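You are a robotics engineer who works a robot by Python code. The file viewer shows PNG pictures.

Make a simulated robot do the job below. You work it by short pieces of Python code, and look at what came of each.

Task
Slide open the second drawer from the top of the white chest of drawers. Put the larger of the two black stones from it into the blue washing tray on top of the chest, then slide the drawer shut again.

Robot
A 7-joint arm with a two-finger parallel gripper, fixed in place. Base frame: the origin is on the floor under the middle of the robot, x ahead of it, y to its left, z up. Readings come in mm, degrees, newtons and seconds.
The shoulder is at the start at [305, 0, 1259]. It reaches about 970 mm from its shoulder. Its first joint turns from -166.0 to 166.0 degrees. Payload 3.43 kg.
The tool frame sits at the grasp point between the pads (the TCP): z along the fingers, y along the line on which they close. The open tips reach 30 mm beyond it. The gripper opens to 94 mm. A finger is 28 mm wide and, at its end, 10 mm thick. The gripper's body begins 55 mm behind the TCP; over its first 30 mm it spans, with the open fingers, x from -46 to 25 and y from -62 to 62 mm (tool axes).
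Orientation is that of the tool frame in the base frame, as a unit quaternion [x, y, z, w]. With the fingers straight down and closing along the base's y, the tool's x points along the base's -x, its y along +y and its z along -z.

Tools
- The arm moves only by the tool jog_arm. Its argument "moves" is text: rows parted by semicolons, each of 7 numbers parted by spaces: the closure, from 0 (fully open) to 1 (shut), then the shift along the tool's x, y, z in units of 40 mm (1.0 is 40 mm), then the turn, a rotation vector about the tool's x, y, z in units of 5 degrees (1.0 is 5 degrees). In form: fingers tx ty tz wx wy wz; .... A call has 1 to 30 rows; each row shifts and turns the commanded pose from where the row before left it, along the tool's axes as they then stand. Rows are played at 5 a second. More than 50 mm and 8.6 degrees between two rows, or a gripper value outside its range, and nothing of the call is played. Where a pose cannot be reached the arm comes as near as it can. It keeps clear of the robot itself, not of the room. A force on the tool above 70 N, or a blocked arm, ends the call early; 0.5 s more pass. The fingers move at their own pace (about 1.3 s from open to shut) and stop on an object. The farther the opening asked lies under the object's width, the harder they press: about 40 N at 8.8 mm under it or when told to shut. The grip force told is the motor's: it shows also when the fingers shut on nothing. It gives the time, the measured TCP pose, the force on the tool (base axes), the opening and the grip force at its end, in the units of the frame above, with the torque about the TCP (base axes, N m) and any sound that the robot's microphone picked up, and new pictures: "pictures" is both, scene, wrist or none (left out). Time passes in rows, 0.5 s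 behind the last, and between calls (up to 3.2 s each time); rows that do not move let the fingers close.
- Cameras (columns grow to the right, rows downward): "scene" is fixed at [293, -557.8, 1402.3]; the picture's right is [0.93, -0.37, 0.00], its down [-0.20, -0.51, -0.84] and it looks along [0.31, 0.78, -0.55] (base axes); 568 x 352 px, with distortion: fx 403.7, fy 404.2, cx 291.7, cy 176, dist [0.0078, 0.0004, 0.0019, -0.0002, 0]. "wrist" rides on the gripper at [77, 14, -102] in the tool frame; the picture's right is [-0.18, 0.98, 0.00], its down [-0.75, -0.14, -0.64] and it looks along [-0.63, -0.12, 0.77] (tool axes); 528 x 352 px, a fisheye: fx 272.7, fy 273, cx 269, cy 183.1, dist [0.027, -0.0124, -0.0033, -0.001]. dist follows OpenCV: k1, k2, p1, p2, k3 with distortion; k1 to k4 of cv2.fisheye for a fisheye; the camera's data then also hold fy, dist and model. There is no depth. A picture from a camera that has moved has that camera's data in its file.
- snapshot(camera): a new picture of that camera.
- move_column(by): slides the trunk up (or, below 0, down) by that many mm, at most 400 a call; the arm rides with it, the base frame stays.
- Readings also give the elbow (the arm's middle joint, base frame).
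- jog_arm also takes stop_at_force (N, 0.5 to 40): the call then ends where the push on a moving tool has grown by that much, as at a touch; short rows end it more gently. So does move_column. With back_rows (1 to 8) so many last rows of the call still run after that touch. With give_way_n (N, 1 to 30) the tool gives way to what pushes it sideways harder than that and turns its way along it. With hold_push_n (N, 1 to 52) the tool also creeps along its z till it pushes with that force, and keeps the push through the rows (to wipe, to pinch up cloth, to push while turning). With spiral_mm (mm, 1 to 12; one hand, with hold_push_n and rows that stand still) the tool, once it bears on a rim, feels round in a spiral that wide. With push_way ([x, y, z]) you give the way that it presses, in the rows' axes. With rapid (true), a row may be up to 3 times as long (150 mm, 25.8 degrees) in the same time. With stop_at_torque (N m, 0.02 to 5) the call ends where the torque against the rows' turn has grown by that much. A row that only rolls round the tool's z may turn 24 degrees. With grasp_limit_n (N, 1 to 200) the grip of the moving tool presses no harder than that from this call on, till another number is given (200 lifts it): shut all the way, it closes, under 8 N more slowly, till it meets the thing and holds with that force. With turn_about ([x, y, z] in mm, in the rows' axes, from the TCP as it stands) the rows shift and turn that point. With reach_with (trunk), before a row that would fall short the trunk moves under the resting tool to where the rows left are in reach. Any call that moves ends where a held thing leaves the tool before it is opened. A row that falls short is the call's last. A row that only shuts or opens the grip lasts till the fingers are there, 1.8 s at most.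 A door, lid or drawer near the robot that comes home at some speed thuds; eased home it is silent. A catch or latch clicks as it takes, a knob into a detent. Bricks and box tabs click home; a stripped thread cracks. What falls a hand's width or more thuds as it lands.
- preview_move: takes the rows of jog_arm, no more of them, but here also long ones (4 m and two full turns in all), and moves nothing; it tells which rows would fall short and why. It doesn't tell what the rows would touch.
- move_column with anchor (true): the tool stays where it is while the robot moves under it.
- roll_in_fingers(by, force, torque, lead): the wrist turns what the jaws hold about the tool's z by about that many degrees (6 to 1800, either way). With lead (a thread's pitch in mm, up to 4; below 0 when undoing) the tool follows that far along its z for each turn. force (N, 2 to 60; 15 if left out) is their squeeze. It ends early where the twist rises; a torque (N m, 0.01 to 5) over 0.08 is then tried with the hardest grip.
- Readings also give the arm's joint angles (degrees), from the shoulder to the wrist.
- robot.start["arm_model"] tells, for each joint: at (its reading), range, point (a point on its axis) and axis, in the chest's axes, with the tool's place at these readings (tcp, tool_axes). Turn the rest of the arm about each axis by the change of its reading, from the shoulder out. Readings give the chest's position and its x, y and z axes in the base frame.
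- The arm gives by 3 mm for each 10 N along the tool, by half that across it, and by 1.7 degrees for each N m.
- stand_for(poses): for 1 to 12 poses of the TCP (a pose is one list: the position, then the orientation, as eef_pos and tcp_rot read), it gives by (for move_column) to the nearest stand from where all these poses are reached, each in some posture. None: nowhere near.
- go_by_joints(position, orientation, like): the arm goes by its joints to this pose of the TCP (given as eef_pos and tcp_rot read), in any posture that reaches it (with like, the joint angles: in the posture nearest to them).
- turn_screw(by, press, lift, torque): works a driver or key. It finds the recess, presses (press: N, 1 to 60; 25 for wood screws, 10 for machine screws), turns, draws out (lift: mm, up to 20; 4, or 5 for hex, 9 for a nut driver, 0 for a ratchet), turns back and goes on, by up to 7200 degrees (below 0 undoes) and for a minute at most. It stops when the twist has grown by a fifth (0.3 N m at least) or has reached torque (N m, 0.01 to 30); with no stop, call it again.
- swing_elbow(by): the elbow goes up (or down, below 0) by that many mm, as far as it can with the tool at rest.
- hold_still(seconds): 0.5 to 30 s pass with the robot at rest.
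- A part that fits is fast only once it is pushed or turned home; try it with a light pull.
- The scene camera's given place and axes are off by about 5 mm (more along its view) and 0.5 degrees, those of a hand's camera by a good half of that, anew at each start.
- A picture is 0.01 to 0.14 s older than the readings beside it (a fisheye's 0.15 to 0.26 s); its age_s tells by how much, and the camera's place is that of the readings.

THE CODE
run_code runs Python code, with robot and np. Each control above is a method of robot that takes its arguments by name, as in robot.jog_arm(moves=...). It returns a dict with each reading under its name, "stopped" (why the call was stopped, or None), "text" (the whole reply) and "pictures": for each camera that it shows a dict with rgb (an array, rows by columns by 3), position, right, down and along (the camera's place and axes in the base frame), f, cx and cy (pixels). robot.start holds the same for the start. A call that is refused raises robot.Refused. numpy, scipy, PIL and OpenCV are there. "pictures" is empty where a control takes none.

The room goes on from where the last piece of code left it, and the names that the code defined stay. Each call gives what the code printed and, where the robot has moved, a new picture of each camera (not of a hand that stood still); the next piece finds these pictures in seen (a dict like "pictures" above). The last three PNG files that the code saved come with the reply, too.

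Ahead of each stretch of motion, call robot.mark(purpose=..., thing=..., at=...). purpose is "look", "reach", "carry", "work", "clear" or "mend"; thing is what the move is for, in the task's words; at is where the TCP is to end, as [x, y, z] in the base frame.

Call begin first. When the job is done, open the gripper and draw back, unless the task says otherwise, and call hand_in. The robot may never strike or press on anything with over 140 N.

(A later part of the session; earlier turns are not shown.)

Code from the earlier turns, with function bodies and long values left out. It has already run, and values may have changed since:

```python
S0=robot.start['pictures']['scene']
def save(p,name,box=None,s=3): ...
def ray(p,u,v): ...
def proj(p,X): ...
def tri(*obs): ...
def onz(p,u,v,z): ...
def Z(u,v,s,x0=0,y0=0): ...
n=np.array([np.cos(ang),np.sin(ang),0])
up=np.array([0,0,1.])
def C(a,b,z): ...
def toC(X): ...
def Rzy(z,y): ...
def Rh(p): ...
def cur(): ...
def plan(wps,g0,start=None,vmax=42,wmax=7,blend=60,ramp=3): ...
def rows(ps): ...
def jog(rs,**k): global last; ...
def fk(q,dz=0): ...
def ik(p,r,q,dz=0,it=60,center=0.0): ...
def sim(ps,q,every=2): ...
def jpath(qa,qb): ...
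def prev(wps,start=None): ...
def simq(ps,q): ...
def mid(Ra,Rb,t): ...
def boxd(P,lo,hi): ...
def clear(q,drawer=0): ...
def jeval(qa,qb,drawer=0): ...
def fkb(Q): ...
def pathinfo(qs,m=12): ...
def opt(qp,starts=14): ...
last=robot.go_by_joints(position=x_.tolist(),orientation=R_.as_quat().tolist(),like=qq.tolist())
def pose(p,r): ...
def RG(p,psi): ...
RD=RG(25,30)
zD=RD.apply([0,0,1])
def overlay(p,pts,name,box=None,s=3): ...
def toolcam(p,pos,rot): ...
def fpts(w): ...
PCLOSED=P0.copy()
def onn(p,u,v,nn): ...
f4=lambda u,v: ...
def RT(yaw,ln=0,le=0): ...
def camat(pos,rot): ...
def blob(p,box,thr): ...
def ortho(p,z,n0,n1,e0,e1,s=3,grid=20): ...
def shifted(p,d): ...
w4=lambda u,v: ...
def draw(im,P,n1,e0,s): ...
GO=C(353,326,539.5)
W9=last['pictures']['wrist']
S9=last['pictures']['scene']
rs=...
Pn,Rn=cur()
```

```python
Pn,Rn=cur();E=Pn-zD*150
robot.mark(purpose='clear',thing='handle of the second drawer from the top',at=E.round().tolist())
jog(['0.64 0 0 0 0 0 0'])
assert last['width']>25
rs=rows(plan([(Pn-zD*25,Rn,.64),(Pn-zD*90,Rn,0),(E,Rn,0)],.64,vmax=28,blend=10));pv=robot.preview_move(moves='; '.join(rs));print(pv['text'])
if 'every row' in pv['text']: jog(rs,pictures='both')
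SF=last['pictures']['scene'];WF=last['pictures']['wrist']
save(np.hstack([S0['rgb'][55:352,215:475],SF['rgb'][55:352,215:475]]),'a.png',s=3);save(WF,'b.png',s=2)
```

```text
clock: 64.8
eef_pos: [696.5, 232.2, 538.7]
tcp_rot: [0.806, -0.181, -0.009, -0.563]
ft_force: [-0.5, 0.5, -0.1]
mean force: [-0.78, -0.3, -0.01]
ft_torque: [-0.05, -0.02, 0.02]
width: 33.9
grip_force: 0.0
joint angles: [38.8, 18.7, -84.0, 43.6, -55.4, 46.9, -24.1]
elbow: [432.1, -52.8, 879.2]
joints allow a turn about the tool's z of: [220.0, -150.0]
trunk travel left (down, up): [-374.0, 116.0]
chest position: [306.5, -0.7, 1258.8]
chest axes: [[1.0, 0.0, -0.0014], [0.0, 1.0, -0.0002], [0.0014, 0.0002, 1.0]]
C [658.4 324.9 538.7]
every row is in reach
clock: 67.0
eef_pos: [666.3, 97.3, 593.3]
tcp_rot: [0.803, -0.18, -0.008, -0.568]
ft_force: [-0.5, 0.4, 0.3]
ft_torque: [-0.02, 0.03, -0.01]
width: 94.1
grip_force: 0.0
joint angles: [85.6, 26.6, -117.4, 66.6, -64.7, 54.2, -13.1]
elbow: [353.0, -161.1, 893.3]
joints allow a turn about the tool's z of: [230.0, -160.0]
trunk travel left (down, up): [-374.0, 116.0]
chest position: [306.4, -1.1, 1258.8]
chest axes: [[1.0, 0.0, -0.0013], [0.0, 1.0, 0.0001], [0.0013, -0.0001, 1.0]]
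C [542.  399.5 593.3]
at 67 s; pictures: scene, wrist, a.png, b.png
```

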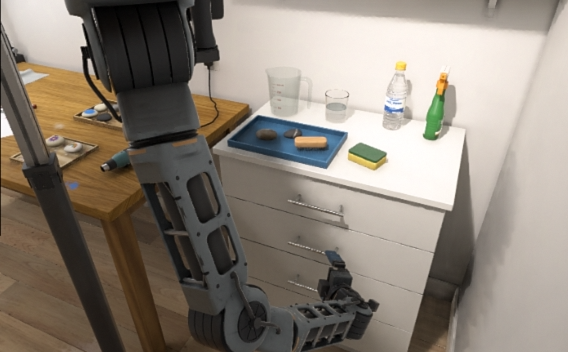

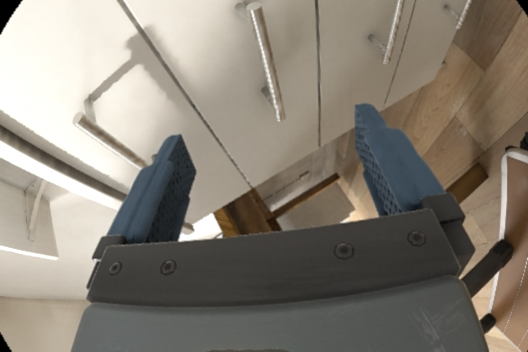

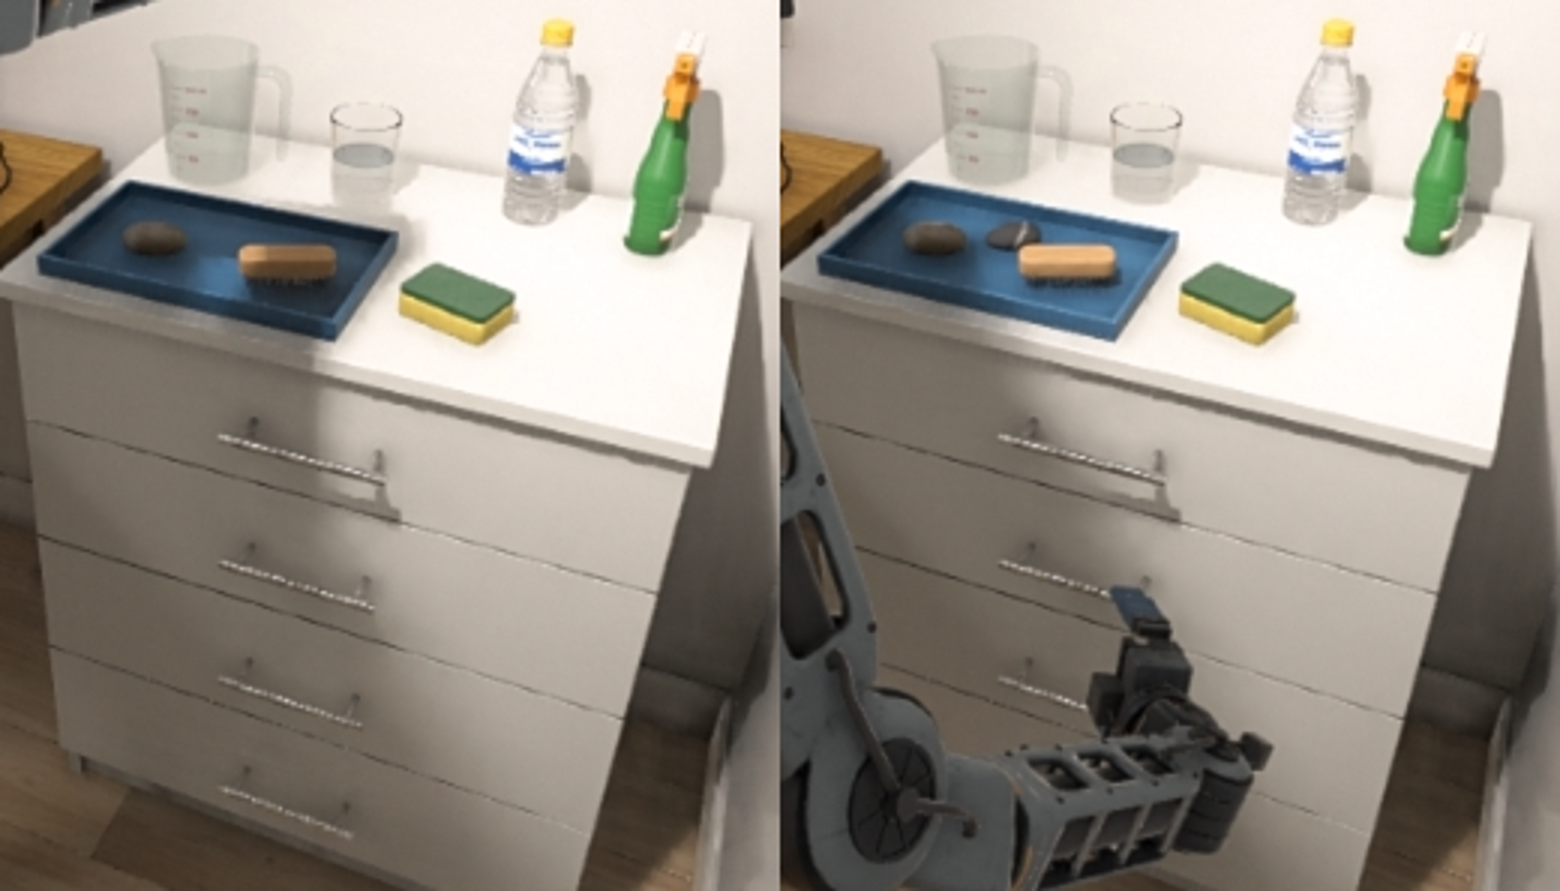

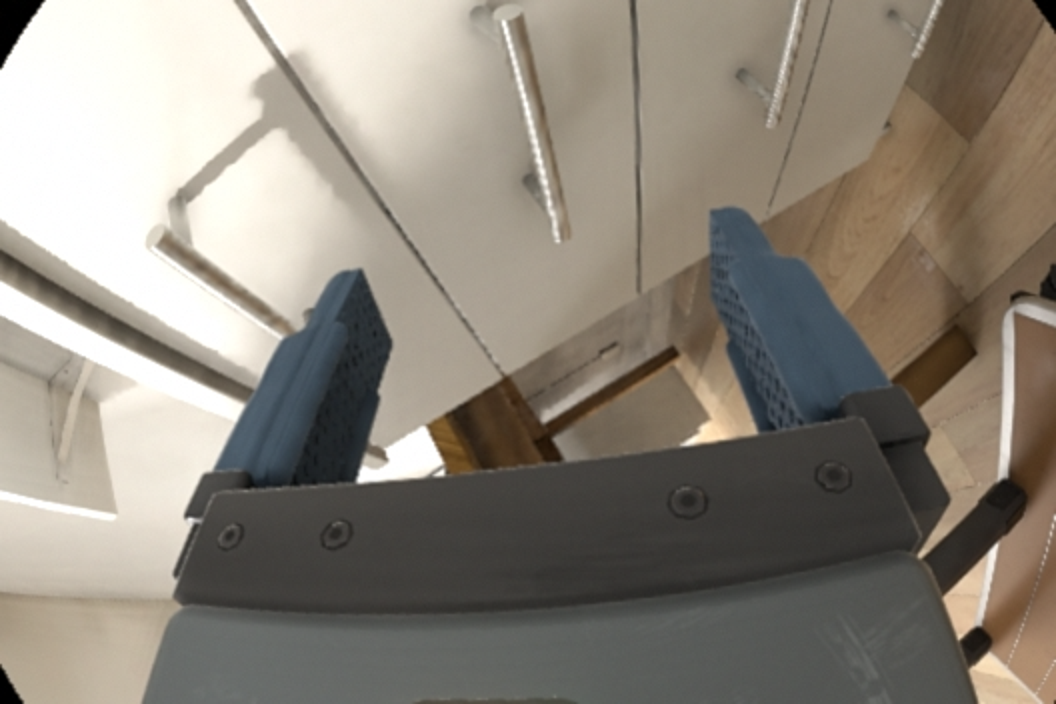

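Request:
hand_in()

```text
Handed in.
```

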